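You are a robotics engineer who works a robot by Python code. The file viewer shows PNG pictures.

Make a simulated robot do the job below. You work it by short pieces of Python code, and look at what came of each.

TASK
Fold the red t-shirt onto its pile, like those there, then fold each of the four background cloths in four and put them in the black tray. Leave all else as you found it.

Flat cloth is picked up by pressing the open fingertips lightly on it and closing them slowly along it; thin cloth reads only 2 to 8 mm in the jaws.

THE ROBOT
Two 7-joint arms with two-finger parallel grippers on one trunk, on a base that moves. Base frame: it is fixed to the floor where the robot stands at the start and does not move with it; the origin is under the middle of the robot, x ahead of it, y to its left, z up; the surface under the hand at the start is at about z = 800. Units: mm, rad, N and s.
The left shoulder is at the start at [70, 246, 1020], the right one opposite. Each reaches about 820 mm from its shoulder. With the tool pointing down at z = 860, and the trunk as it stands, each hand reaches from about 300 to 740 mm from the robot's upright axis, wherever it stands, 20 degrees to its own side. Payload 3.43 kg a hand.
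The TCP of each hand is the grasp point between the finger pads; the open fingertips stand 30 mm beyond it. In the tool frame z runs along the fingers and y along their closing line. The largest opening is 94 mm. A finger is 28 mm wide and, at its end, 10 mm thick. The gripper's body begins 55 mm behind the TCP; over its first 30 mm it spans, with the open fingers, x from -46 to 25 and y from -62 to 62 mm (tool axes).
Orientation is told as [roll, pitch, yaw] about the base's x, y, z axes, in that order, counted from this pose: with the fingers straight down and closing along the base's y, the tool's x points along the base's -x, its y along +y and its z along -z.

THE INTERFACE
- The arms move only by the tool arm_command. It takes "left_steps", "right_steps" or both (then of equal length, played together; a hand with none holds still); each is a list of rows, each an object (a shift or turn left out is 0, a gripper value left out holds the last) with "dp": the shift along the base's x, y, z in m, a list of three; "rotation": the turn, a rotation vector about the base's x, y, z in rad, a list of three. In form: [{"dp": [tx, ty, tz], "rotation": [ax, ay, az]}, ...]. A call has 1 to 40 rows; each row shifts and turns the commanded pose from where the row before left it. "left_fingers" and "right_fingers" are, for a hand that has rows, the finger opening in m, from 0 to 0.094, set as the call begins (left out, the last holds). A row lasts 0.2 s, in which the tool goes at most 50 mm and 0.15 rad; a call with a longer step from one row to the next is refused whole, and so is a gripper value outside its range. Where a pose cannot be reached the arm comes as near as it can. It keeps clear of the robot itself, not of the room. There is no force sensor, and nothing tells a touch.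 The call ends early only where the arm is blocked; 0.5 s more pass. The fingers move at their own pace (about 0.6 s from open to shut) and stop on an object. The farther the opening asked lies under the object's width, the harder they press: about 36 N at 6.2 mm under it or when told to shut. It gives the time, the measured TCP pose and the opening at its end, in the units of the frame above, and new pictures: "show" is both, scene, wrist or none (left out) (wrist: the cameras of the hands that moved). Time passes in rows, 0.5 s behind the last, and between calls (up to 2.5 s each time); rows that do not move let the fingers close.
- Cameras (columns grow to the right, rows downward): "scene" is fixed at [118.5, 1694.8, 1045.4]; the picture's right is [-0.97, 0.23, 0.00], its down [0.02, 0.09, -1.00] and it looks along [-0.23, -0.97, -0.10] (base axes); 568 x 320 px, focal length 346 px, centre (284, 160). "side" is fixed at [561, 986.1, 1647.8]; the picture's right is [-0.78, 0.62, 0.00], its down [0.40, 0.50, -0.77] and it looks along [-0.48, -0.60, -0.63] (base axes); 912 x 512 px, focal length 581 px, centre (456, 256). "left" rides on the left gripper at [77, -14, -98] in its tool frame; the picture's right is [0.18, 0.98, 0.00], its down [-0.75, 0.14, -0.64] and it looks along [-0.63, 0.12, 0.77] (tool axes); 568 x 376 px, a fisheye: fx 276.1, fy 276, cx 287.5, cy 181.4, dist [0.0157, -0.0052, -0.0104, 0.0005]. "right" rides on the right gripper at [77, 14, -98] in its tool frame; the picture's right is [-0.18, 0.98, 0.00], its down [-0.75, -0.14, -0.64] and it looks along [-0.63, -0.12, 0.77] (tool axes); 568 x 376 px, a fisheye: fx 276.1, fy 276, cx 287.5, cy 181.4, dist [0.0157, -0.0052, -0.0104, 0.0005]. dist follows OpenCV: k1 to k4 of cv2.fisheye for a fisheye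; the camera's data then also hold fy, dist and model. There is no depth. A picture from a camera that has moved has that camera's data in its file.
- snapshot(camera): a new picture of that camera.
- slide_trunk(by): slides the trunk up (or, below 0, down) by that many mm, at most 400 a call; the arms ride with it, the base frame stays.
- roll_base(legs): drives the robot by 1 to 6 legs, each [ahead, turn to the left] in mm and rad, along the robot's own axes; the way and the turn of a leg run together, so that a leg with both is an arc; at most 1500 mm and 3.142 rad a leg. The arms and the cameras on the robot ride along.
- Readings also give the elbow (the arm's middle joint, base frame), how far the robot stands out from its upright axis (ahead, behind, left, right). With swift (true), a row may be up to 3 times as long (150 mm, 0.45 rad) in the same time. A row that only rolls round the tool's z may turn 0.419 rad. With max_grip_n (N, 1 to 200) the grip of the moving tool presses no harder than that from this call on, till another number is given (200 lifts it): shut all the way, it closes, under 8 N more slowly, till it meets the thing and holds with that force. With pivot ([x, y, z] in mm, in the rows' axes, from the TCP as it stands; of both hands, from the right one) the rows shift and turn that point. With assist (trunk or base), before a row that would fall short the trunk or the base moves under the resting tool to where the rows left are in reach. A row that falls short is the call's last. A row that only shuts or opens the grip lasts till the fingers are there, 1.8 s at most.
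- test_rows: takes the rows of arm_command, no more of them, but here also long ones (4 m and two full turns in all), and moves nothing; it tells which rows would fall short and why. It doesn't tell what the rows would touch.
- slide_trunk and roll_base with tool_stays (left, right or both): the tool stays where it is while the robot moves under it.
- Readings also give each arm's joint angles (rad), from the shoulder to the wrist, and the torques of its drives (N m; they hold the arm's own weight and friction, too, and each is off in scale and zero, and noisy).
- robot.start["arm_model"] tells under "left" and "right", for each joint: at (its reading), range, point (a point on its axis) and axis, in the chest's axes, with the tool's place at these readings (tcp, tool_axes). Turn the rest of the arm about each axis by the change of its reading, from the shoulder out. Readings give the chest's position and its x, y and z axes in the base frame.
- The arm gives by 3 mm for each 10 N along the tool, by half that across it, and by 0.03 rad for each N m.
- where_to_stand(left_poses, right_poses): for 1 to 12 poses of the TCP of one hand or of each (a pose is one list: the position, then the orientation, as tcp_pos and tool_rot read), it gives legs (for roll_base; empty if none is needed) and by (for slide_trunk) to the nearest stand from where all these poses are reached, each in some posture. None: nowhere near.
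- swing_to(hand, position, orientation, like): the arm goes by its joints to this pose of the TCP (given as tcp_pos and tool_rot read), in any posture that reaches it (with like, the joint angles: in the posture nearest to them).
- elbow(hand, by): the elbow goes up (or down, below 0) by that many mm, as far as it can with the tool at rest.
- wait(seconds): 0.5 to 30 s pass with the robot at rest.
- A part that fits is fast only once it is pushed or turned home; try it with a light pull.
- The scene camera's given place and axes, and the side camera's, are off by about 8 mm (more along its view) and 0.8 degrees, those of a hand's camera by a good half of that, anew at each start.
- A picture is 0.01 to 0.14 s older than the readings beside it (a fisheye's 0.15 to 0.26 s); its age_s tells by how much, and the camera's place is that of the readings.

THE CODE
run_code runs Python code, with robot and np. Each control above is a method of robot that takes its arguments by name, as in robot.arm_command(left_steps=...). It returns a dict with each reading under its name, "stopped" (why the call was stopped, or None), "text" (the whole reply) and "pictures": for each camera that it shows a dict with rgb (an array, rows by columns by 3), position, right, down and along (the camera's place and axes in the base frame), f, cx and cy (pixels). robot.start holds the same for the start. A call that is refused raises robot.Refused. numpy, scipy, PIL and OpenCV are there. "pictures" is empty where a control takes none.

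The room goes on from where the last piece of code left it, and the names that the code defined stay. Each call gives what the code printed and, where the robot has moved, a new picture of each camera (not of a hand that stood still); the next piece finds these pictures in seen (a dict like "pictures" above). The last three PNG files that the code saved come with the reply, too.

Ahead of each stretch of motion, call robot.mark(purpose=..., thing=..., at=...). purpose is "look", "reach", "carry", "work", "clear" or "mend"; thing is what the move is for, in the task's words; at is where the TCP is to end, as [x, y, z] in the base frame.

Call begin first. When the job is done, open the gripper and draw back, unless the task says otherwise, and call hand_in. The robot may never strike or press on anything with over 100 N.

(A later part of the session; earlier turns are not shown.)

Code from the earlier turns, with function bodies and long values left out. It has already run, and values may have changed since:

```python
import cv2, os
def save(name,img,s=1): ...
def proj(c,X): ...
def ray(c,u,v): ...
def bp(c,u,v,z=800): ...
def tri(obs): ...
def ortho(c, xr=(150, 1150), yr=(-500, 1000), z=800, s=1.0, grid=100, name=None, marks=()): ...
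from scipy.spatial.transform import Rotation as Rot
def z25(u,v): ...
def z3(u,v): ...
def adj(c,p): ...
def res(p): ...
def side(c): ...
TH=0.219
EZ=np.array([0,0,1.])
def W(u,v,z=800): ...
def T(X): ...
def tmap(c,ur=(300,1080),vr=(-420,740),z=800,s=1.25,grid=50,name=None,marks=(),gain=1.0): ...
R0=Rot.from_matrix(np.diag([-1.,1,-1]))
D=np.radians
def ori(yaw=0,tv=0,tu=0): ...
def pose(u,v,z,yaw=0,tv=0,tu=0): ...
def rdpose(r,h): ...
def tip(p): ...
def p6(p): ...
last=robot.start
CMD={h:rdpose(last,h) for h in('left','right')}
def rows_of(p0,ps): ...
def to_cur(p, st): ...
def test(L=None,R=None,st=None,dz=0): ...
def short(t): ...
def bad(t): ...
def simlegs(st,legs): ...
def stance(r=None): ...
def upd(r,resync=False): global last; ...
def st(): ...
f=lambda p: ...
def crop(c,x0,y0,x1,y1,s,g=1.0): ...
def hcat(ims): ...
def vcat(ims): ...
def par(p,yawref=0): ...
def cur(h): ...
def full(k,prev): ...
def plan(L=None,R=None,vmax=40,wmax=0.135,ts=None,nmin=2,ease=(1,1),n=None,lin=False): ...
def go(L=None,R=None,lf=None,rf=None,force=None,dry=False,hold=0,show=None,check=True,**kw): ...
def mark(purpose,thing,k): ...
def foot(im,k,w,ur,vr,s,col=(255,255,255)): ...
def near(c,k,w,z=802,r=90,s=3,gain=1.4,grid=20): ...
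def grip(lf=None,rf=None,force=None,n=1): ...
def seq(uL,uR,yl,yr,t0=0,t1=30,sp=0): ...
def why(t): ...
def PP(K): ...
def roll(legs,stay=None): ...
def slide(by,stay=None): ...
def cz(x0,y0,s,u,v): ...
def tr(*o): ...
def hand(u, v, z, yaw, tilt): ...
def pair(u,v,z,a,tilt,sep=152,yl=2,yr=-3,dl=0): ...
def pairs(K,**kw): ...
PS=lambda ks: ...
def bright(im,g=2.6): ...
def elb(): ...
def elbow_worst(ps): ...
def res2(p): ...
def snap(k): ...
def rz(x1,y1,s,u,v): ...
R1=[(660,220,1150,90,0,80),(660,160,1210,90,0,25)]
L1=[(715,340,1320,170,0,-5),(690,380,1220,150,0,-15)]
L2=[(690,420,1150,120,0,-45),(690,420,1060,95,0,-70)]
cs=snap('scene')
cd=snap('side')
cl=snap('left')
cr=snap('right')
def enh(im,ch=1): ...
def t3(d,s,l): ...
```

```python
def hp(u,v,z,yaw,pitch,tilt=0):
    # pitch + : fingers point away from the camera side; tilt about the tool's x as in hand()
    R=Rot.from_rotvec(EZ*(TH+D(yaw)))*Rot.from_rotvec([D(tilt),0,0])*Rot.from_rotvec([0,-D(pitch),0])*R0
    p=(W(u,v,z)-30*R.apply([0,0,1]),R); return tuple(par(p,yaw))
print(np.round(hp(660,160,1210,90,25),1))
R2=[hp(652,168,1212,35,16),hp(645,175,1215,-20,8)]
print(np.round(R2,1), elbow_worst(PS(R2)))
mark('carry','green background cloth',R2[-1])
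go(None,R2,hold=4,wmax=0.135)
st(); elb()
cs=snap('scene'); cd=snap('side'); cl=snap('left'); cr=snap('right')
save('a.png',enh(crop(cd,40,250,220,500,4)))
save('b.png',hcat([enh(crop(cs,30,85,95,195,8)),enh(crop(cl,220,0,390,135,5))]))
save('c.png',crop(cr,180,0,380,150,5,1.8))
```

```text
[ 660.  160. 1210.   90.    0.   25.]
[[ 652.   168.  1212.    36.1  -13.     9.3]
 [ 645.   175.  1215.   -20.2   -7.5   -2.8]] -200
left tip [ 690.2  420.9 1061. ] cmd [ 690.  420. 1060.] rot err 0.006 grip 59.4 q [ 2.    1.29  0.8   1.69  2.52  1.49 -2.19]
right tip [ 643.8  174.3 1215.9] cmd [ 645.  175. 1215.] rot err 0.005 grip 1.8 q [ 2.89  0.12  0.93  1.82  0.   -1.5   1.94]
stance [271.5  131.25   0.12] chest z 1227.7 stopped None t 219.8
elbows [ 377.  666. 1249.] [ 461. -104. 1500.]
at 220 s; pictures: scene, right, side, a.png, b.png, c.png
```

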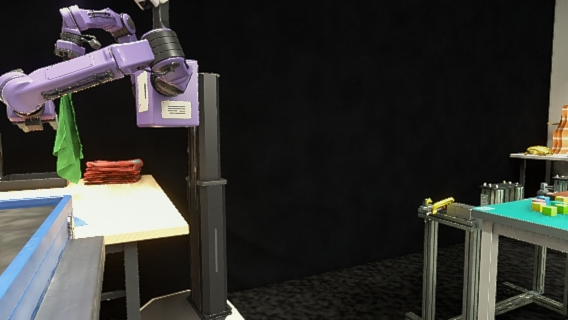

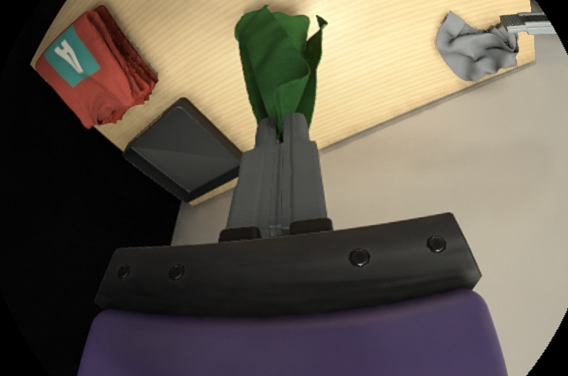

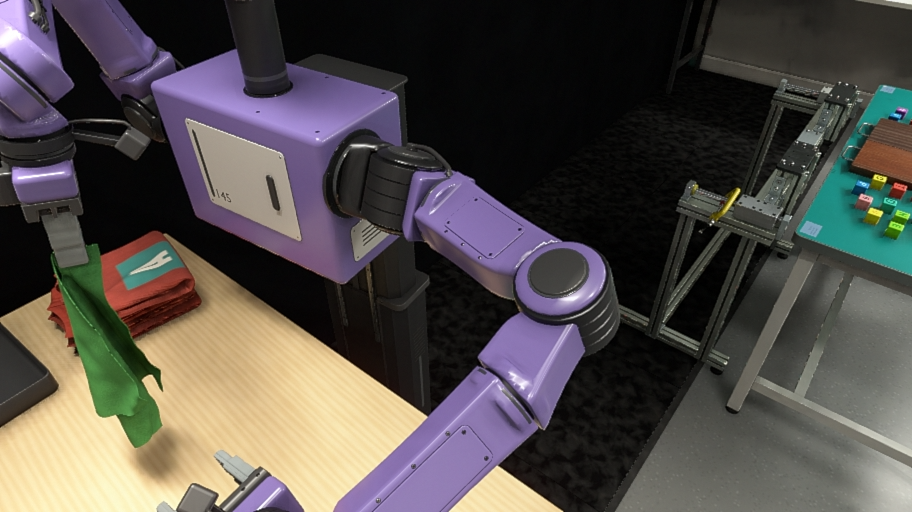

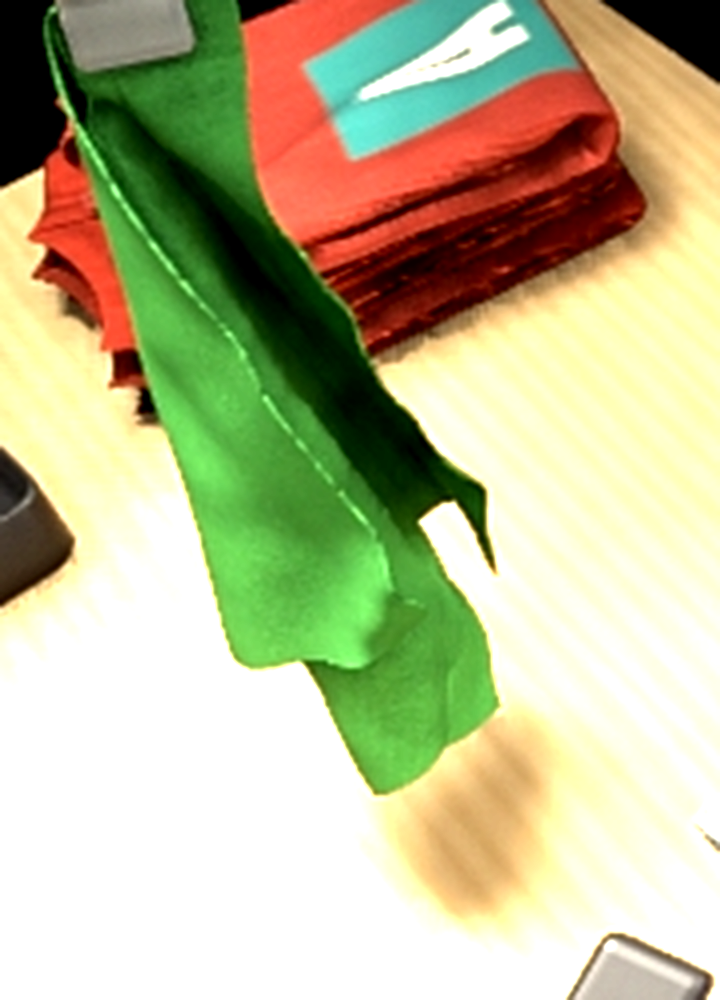

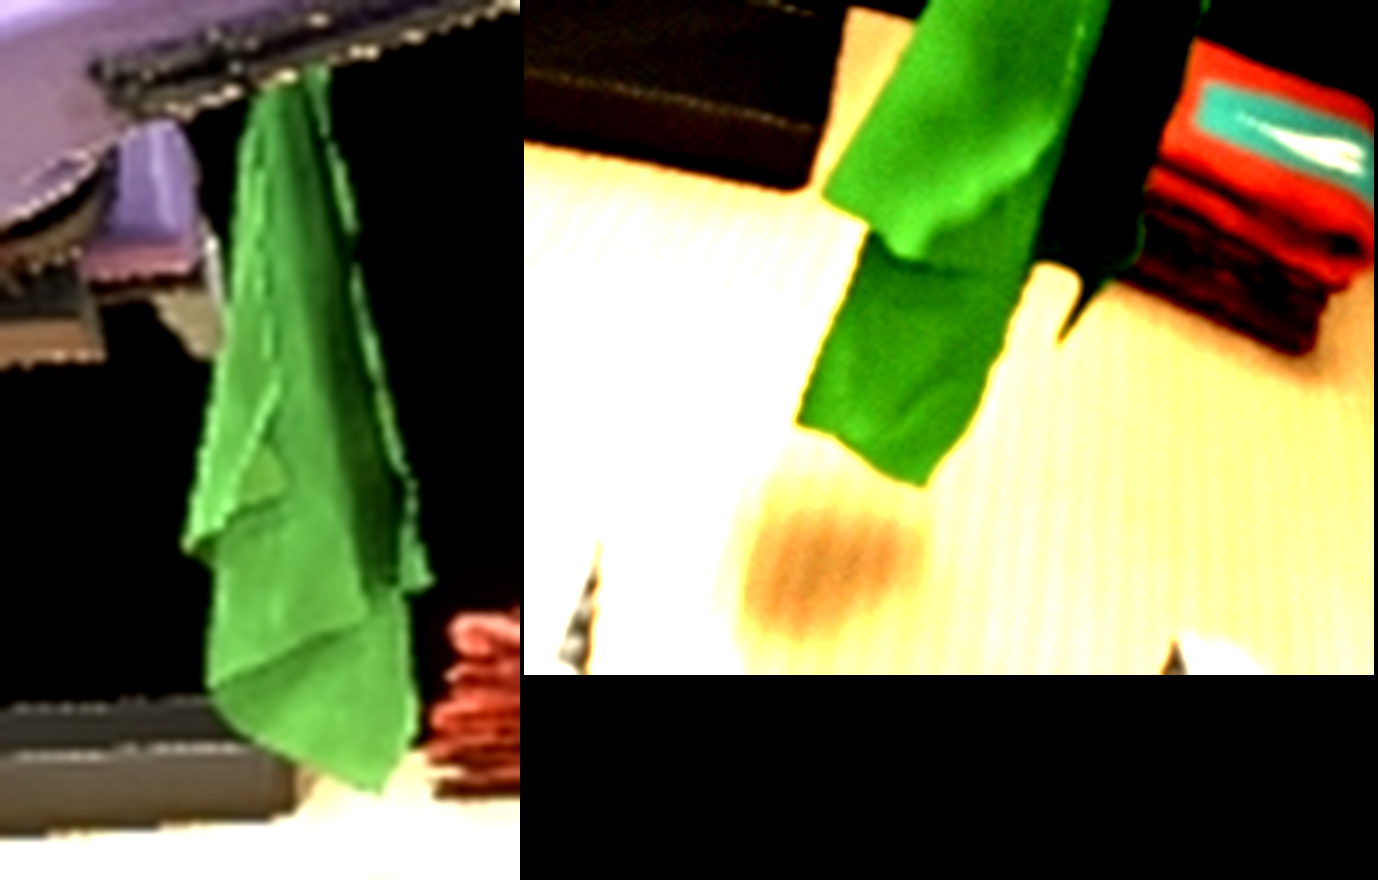

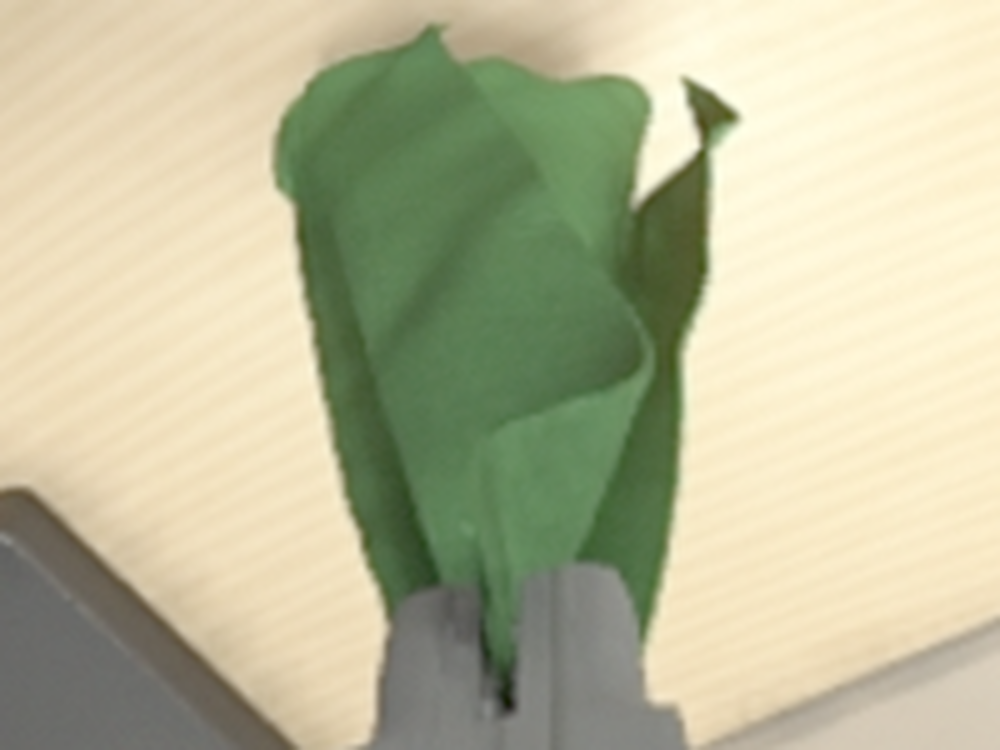

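```python
def t4(d=None,s=None,l=None,r=None):
    o=[]
    if d: o.append((cd,cz(40,250,4,*d)))
    if s: o.append((cs,cz(30,85,8,*s)))
    if l: o.append((cl,cz(220,0,5,*l)))
    if r: o.append((cr,cz(180,0,5,*r)))
    X,e=tr(*o); return X,e,round(np.linalg.norm(X-tip(CMD['right'])))
for n,a in dict(C=((425,605),(286,495),None,(685,78)),P2=((360,667),(212,530),(385,258),(740,118)),P1=((380,545),(276,400),(530,125),None),fold=((240,665),(186,548),(302,195),None),edge=((265,398),(268,255),None,None),D=((495,572),(432,582),(536,343),(440,25)),low=((497,707),(378,792),(400,487),None)).items():
    print(n,t4(*a))
```

```text
C (array([654.1, 214.8, 990.3]), array([3. , 3. , 2.2]), 228)
P2 (array([677.7, 217.3, 981.9]), array([5.9, 9.5, 6.1, 9. ]), 239)
P1 (array([ 656.9,  215. , 1031.4]), array([1.5, 2.3, 3.2]), 188)
fold (array([700.9, 158.6, 964.6]), array([0.6, 1.4, 1.8]), 257)
edge (array([ 660. ,  196.7, 1092. ]), array([0.1, 0.1]), 126)
D (array([616.9, 166.8, 943. ]), array([5. , 9.5, 4. , 1.7]), 274)
low (array([636.5, 139.4, 847.3]), array([1.1, 0.3, 1.3]), 370)
at 220 s; pictures: none, as the robot has not moved
```

```python
print(t4((378,793),(207,685),(272,424),(645,100)))
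print(t4((420,522),(366,612),None,None))
print(t4((360,667),None,None,(740,118)), t4(None,(240,505),None,(740,118)), t4((360,667),(240,505),(385,258),None), t4((360,667),None,(385,258),None))
def draw(c,k,w,x0,y0,x1,y1,s,g=1.0,e=True):
    im=crop(c,x0,y0,x1,y1,s,g)
    if e: im=enh(im)
    im=np.ascontiguousarray(im); p=pose(*k)
    for sg,col in((1,(255,0,255)),(-1,(0,0,255))):
        P=np.array([[-14,0,-15],[-14,0,30],[14,0,30],[14,0,-15]],float); P[:,1]=sg*w/2
        uv=proj(c,p[0]+p[1].apply(P)); uv=((uv-[x0,y0]+.5)*s-.5).round().astype(np.int32)
        cv2.polylines(im,[uv],False,col,2)
    return im
kL=hp(677,208,995,122,-72)
save('a.png',draw(cd,kL,50,40,250,220,500,4))
save('b.png',hcat([draw(cs,kL,50,30,85,95,195,8),draw(cl,kL,50,220,0,390,135,5)]))
save('c.png',draw(cr,kL,50,180,0,380,150,5,1.8,False))
d=np.array([np.cos(D(122)),np.sin(D(122))])
kP=hp(677+55*d[0],208+55*d[1],1012,122,-72)
print(test(PS([kP,kL,(660,300,1060,105,0,-50),(660,380,1120,90,0,-10)])))
```

```text
(array([687.7, 197.7, 907.3]), array([ 5. ,  4.4,  4. , 12.1]), 311)
(array([631.6, 119.8, 931.8]), array([7.5, 7.5]), 289)
(array([674. , 221.1, 990.1]), array([5.9, 5.9]), 231) (array([671.3, 223.6, 984.8]), array([1.2, 1.2]), 237) (array([676.4, 210.2, 984.2]), array([2. , 2.2, 0.5]), 236) (array([677.9, 214.2, 987.1]), array([0.7, 0.7]), 234)
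every row is in reach
at 221 s; pictures: scene, side, a.png, b.png, c.png
```

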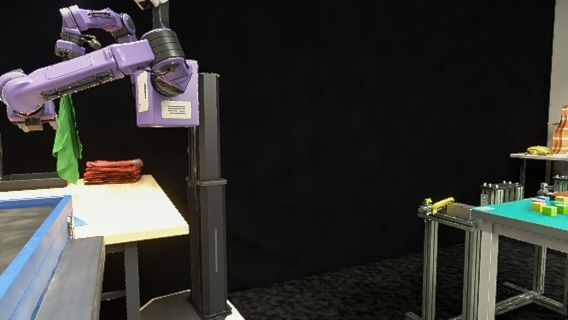

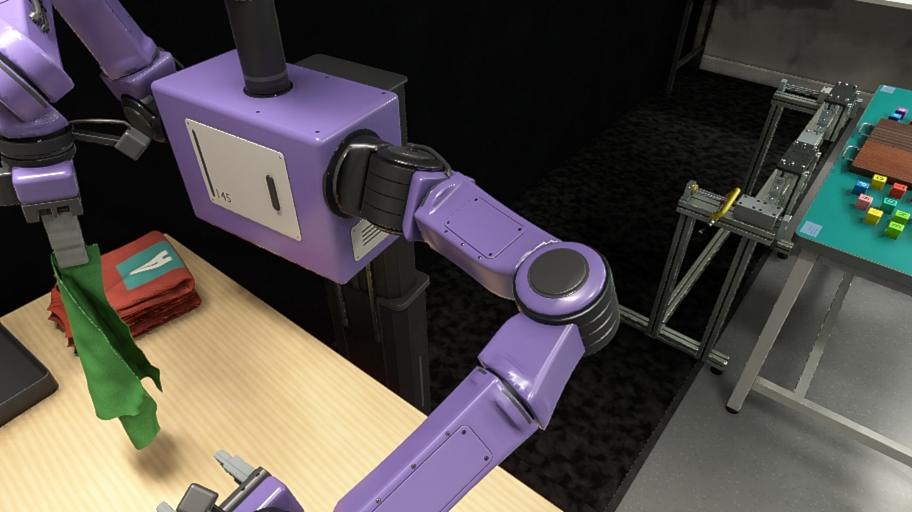

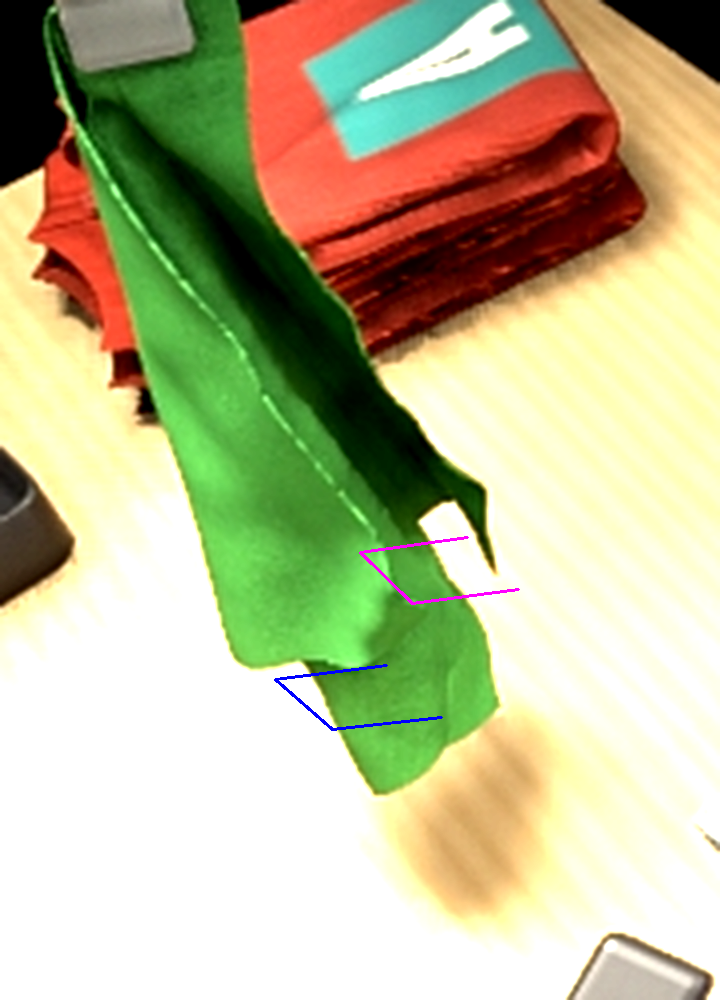

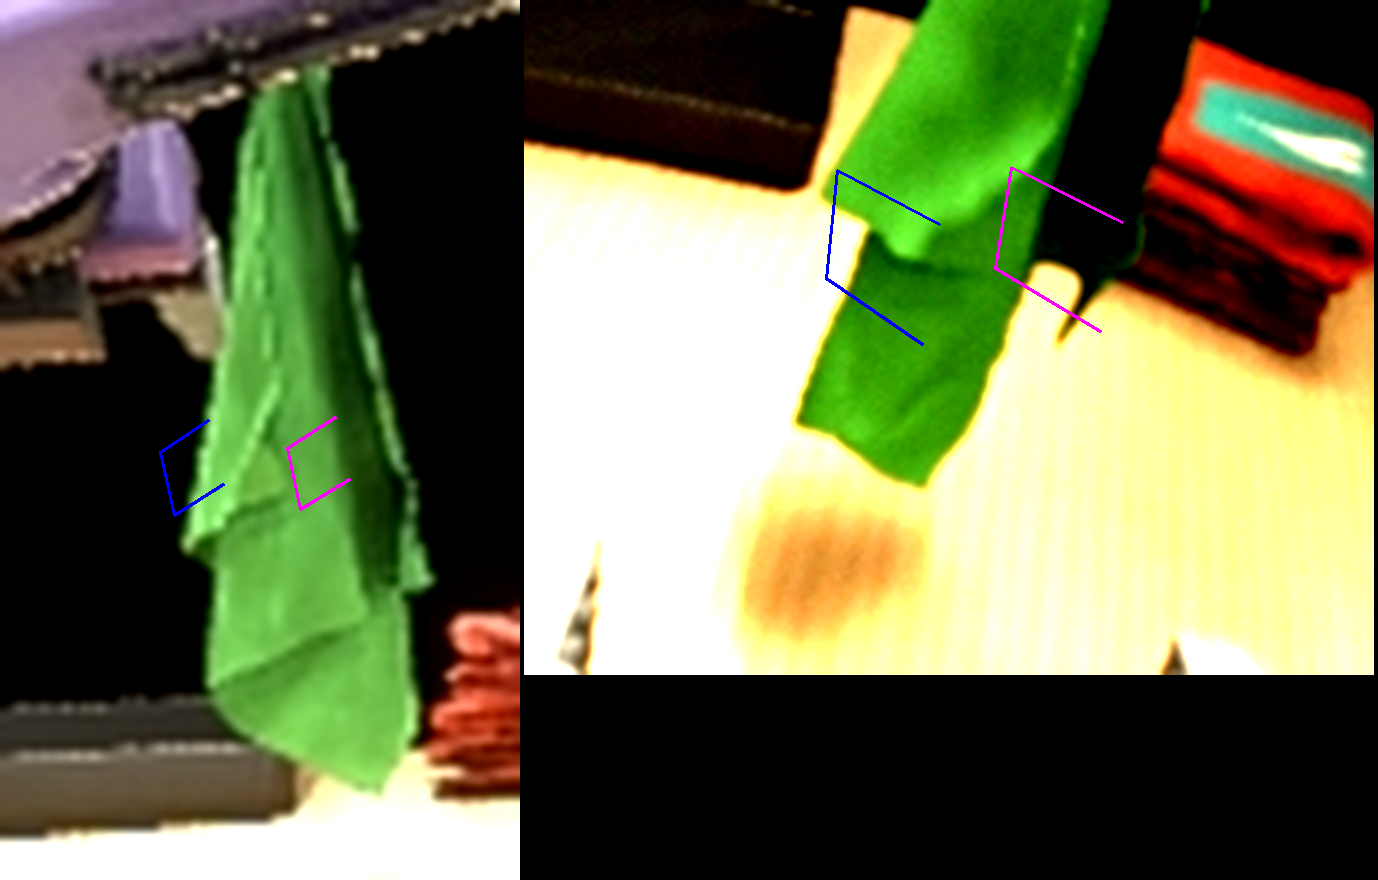

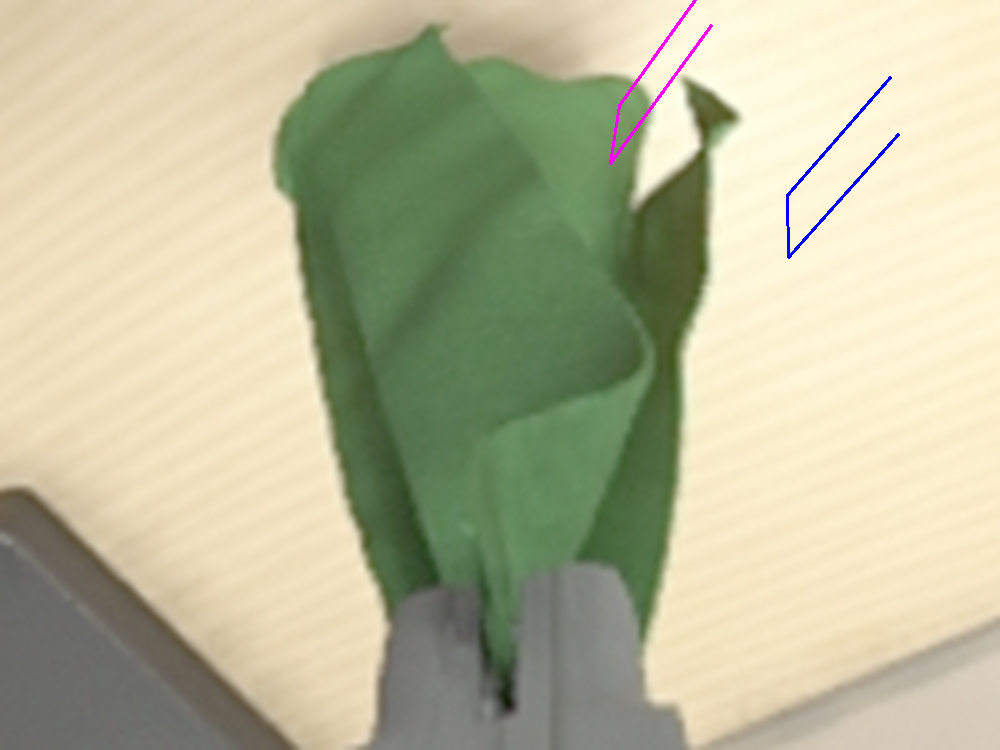

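```python
kL=hp(675,207,996,122,-72)
kP=hp(675+60*d[0],207+60*d[1],1012,122,-72)
mark('reach','green background cloth',kL)
go([hp(662,335,1035,108,-71),kP,kL],None,lf=50,vmax=40)
st(); elb()
cs=snap('scene'); cd=snap('side'); cl=snap('left'); cr=snap('right')
save('a.png',enh(crop(cd,40,300,220,480,4)))
save('b.png',crop(cl,170,0,420,230,4,1.5))
save('c.png',crop(cr,220,0,400,110,5,1.8))
```

```text
left tip [676.5 205.2 998.4] cmd [675. 207. 996.] rot err 0.005 grip 50.1 q [ 1.28  1.18  1.28  2.34  2.8  -0.12 -1.62]
right tip [ 643.6  174.1 1215.7] cmd [ 645.  175. 1215.] rot err 0.005 grip 1.8 q [ 2.87  0.13  0.94  1.82 -0.02 -1.51  1.96]
stance [271.5  131.25   0.12] chest z 1228.0 stopped None t 223.6
elbows [ 407.  655. 1178.] [ 462. -107. 1499.]
at 224 s; pictures: scene, left, side, a.png, b.png, c.png
```

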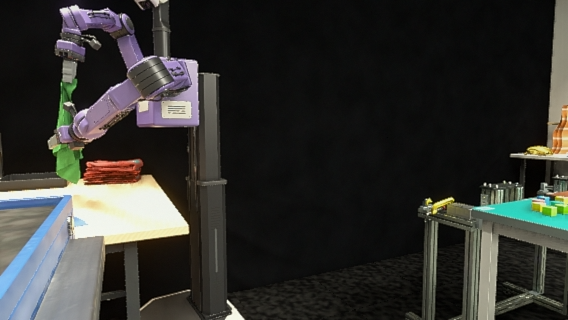

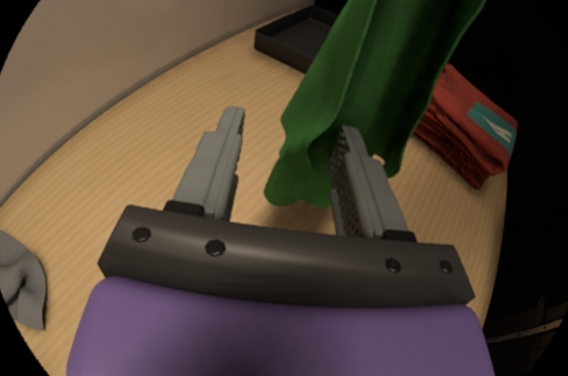

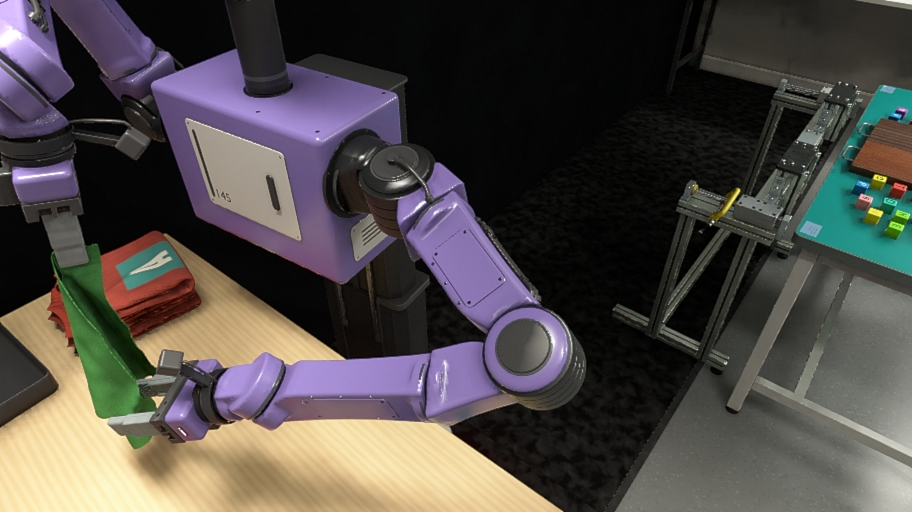

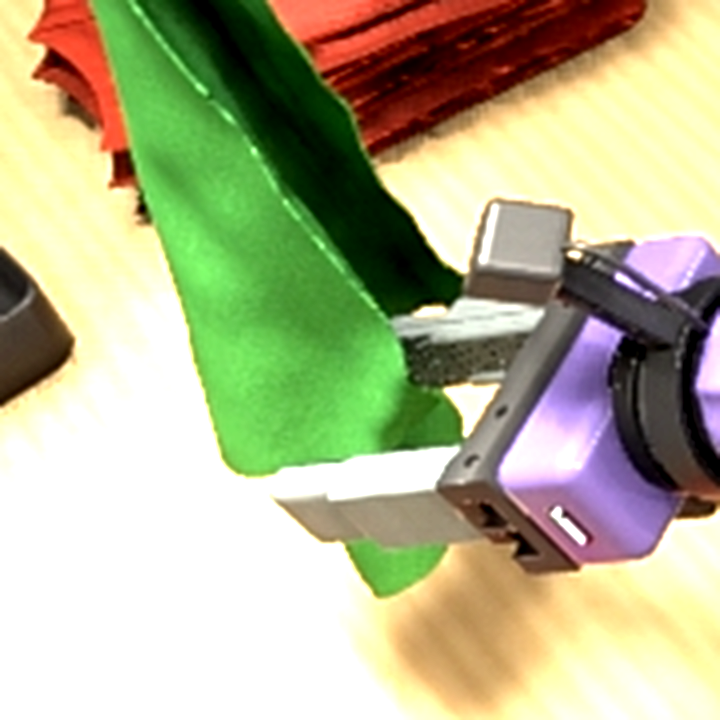

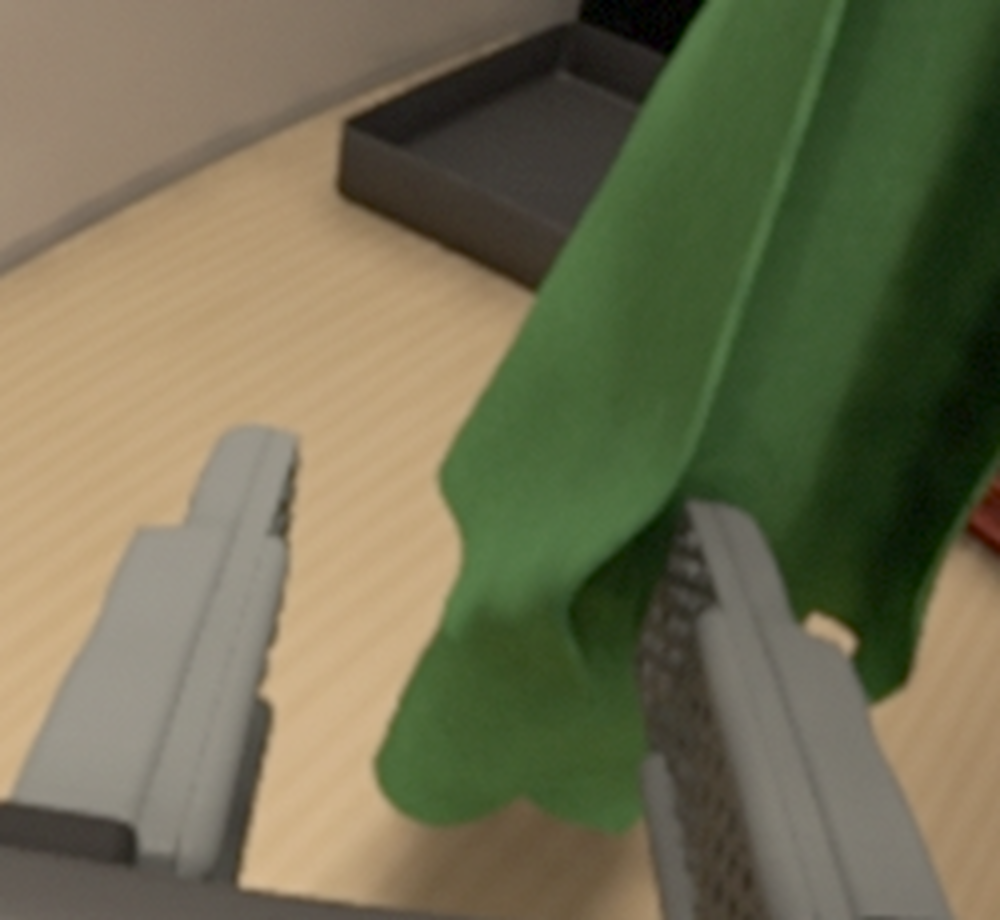

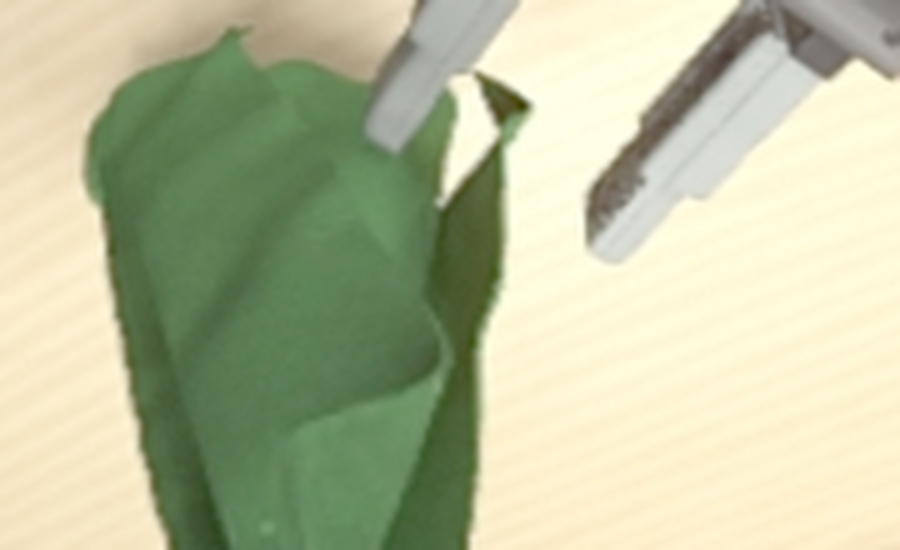

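```python
grip(0,None,40); print(last['left_grip_width'])
L3=[hp(690,245,1040,108,-48),hp(715,240,1125,90,-12)]
R3=[hp(675,110,1195,35,12),hp(715,22,1125,90,15)]
pl=plan(L3,R3); print([round(np.linalg.norm(a[:3]-b[:3])) for a,b in zip(pl['left'][2],pl['right'][2])], elbow_worst(PS(R3)))
if last['left_grip_width']>1.0:
    mark('work','green background cloth',L3[-1])
    go(L3,R3,hold=3)
st(); elb()
cs=snap('scene'); cd=snap('side'); cl=snap('left'); cr=snap('right')
save('a.png',hcat([crop(cd,0,150,260,512,2),crop(cs,0,40,120,200,5)]))
```

```text
1.8
[223, 222, 220, 217, 215, 212, 210, 207, 205, 202, 199, 198, 198, 201, 207, 214, 218] -323
left tip [ 714.8  239.7 1130.2] cmd [ 715.  240. 1125.] rot err 0.004 grip 1.8 q [ 2.57  0.36  0.74  1.82  2.3   1.23 -1.25]
right tip [ 714.7   20.8 1126.4] cmd [ 715.   22. 1125.] rot err 0.004 grip 1.8 q [ 2.19  1.04  1.22  2.08 -0.6  -1.64  0.02]
stance [271.5  131.25   0.12] chest z 1227.9 stopped None t 229.0
elbows [ 467.  484. 1446.] [ 541. -323. 1316.]
at 229 s; pictures: scene, right, left, side, a.png
```

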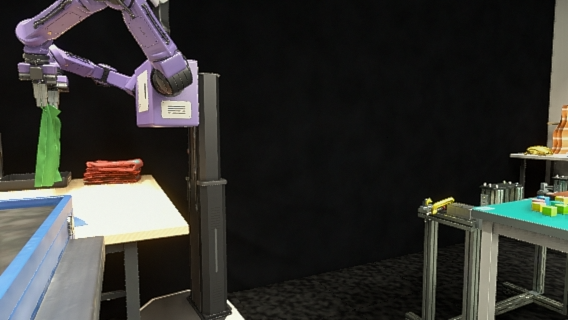

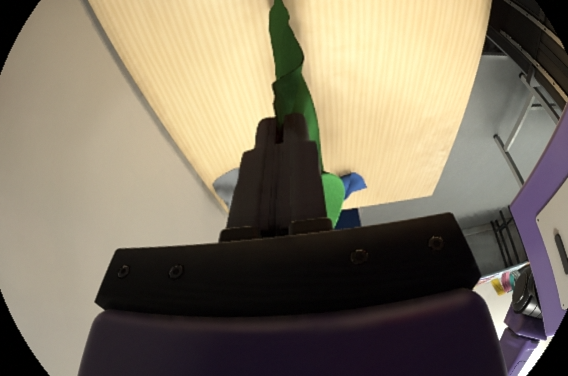

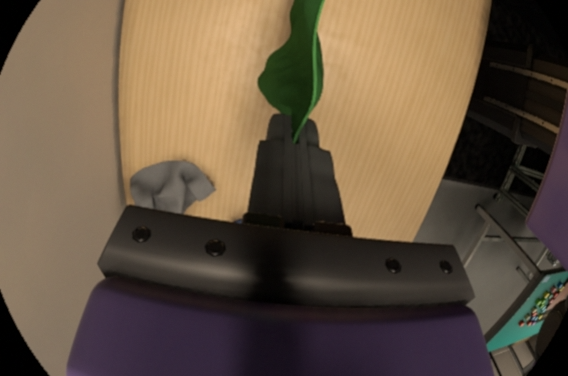

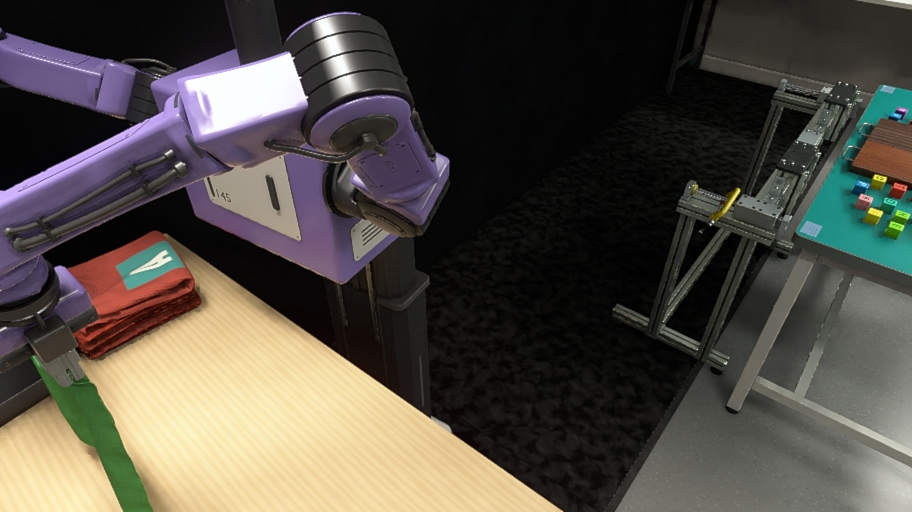

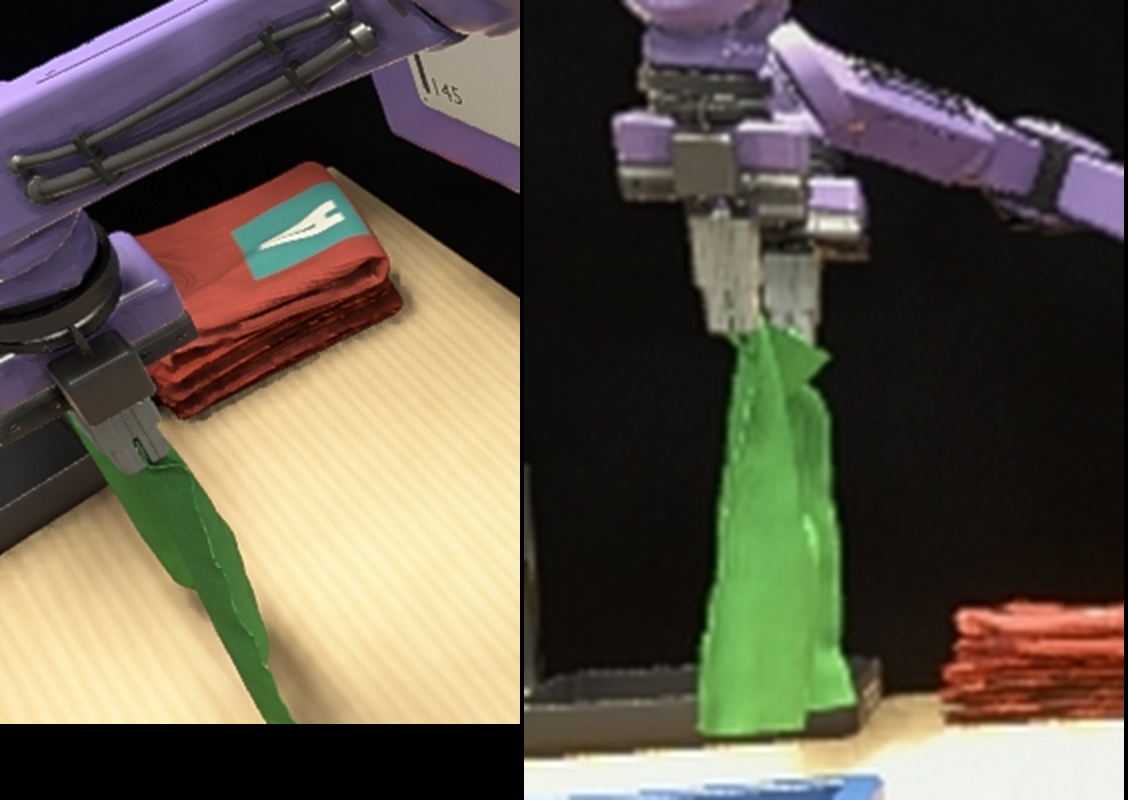

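```python
save('a.png',hcat([enh(crop(cs,28,92,72,195,9)),enh(crop(cd,20,340,170,512,5))]))
save('b.png',hcat([crop(cr,230,0,380,240,4,1.5),crop(cl,230,0,360,160,5,1.6)]))
def onplane(c,px,py,axis,val):
    o=T(np.array(c['position'],float)); dd=T(np.array(c['position'],float)+100*ray(c,px,py))-o
    t=(val-o[axis])/dd[axis]; return (o+t*dd).round(1)
print(onplane(cs,35.5,186.5,1,250),onplane(cs,56,185.5,1,20),onplane(cs,65.5,180.5,1,0))
```

```text
[742.6 250.  860.8] [718.5  20.  828.6] [688.3   0.  843.6]
at 229 s; pictures: a.png, b.png
```

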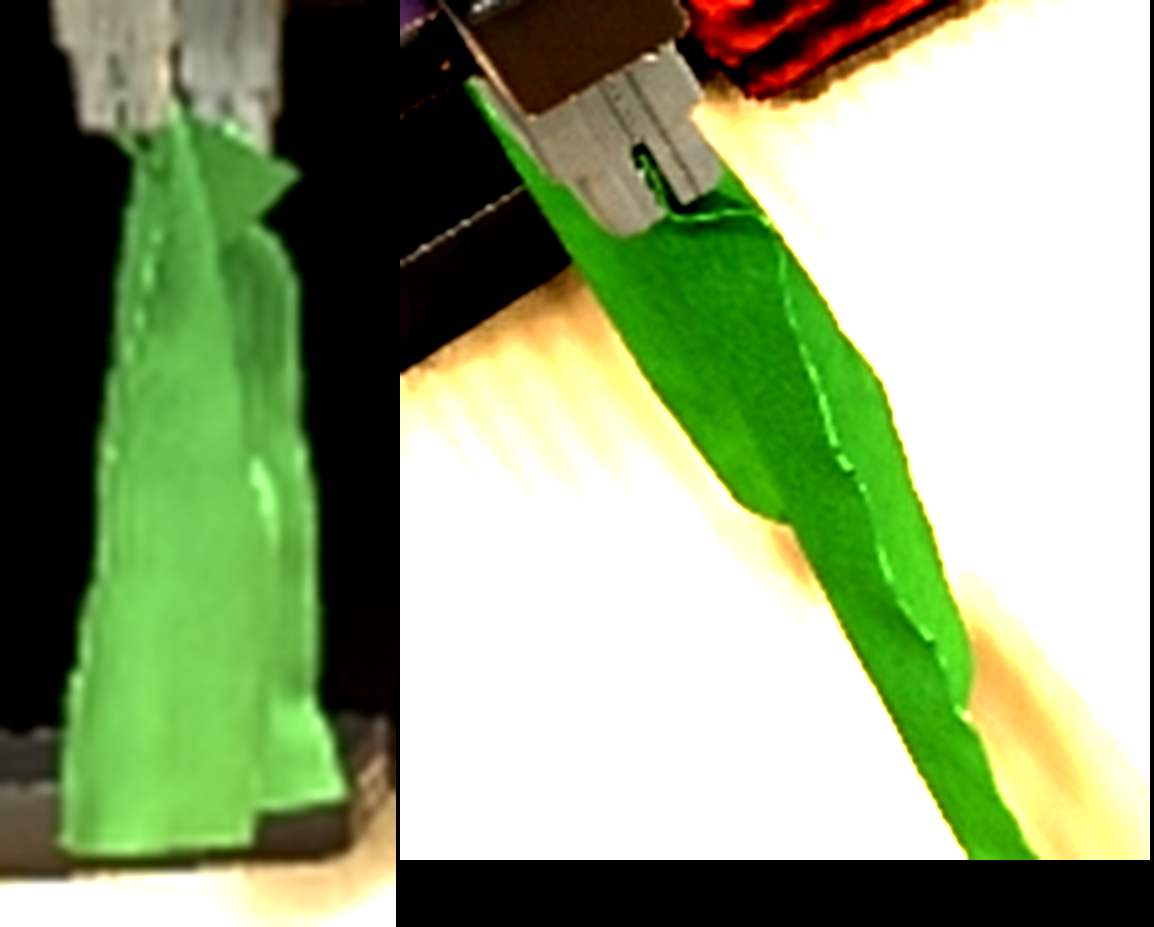

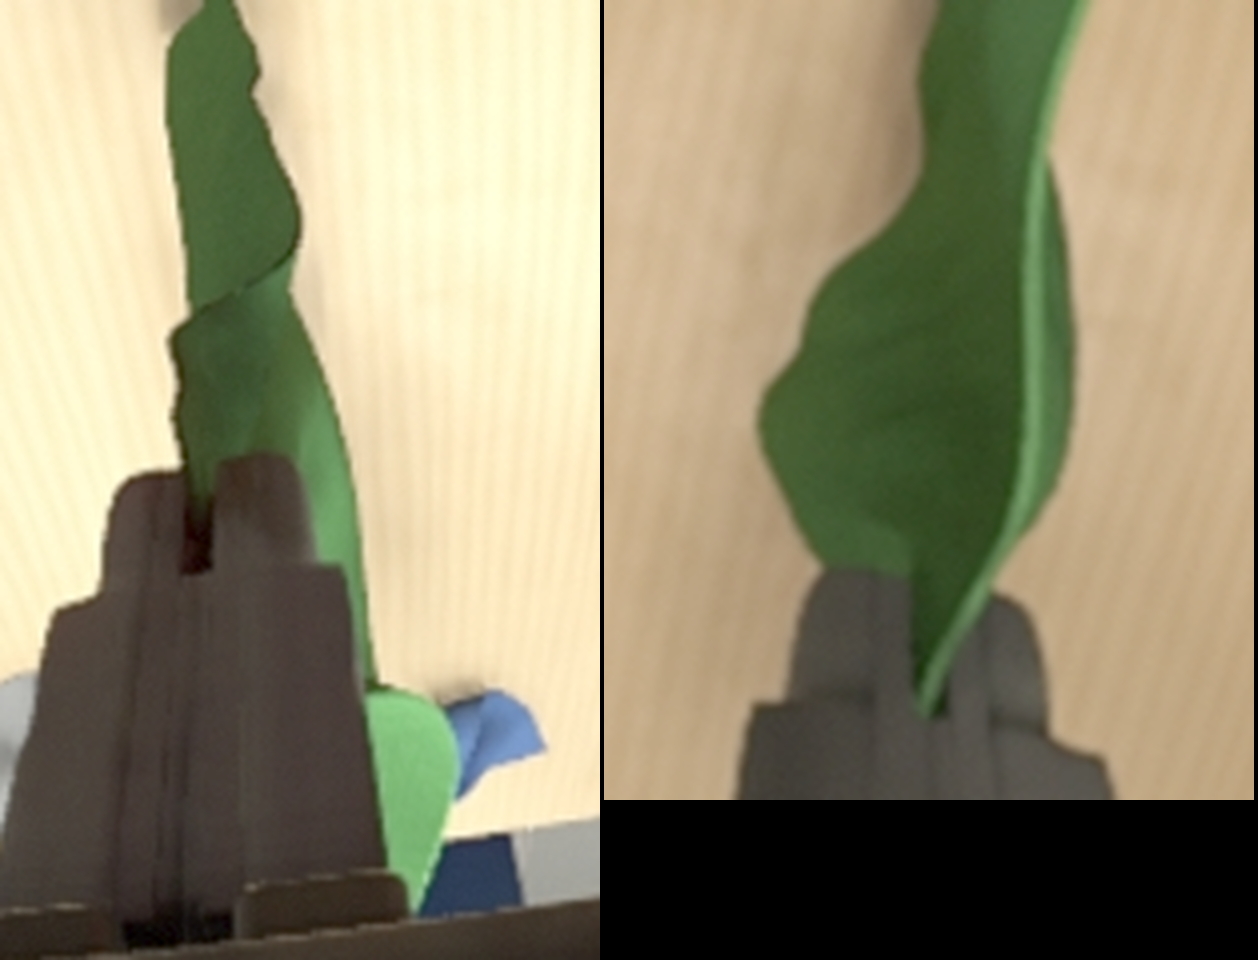

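```python
def two(u,z,tv,sep,vc=150,pl=-10,pr=12,dzl=0,dul=0):
    return hp(u+dul,vc+sep/2,z+dzl,90,pl,tv),hp(u,vc-sep/2,z,90,pr,tv)
def twos(K,**kw):
    P=[two(*k,**kw) for k in K]; return [p[0] for p in P],[p[1] for p in P]
print(np.round(two(600,925,20,243),1))
K=[(775,1102,0,240),(715,1060,5,243),(650,1000,12,243),(592,925,20,243)]
L4,R4=twos(K,dzl=-6)
K2=[(660,885,32,243),(725,815,42,243)]
L5,R5=twos(K2)
print(test(PS(L4+L5),PS(R4+R5)),elbow_worst(PS(R4+R5)))
```

```text
[[600.  271.5 925.   93.6  19.7 -10.6]
 [600.   28.5 925.   85.7  19.5  12.7]]
every row is in reach -328
at 232 s; pictures: scene, side
```

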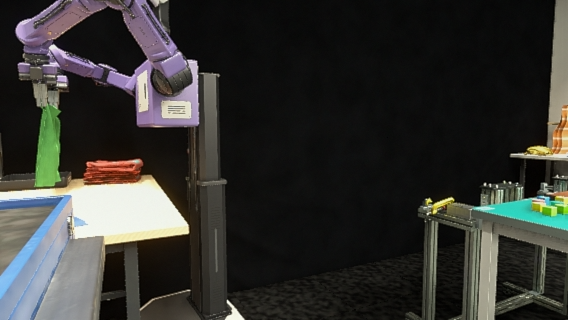

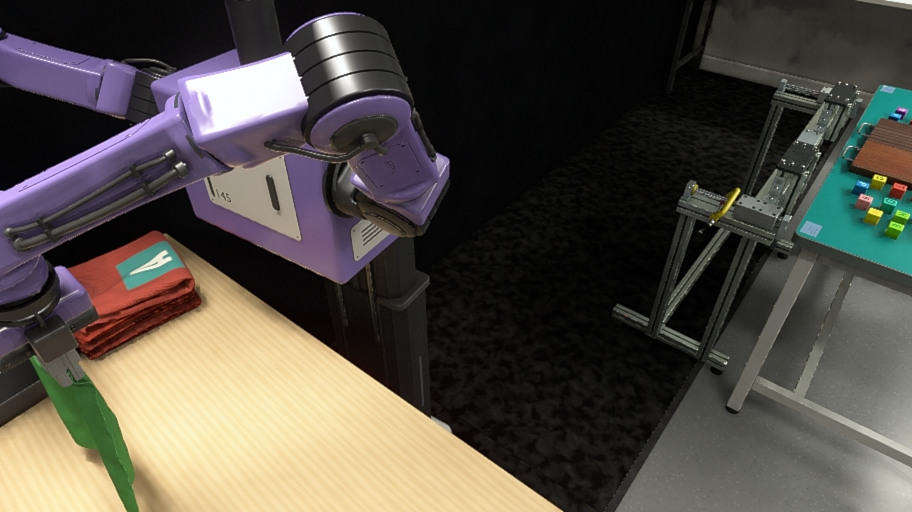

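```python
mark('work','green background cloth',L4[-1])
go(L4,R4,vmax=30)
st(); elb()
cs=snap('scene'); cd=snap('side'); cl=snap('left'); cr=snap('right')
save('a.png',hcat([tmap(cl,(520,850),(-60,360),801,1.6,50,gain=1.4),tmap(cr,(520,850),(-60,360),801,1.6,50,gain=1.2)]))
save('b.png',hcat([crop(cd,0,300,300,512,3),crop(cs,10,130,130,230,6)]))
```

```text
left tip [590.7 271.9 919.9] cmd [592.  271.5 919. ] rot err 0.004 grip 1.8 q [ 2.22  0.33  0.55  2.04  2.3   0.91 -1.14]
right tip [591.   27.7 927. ] cmd [592.   28.5 925. ] rot err 0.002 grip 1.8 q [ 1.8   1.01  1.    2.25 -0.92 -1.3   0.01]
stance [271.5  131.25   0.12] chest z 1227.8 stopped None t 235.5
elbows [ 537.  489. 1373.] [ 570. -317. 1252.]
at 236 s; pictures: scene, right, left, side, a.png, b.png
```

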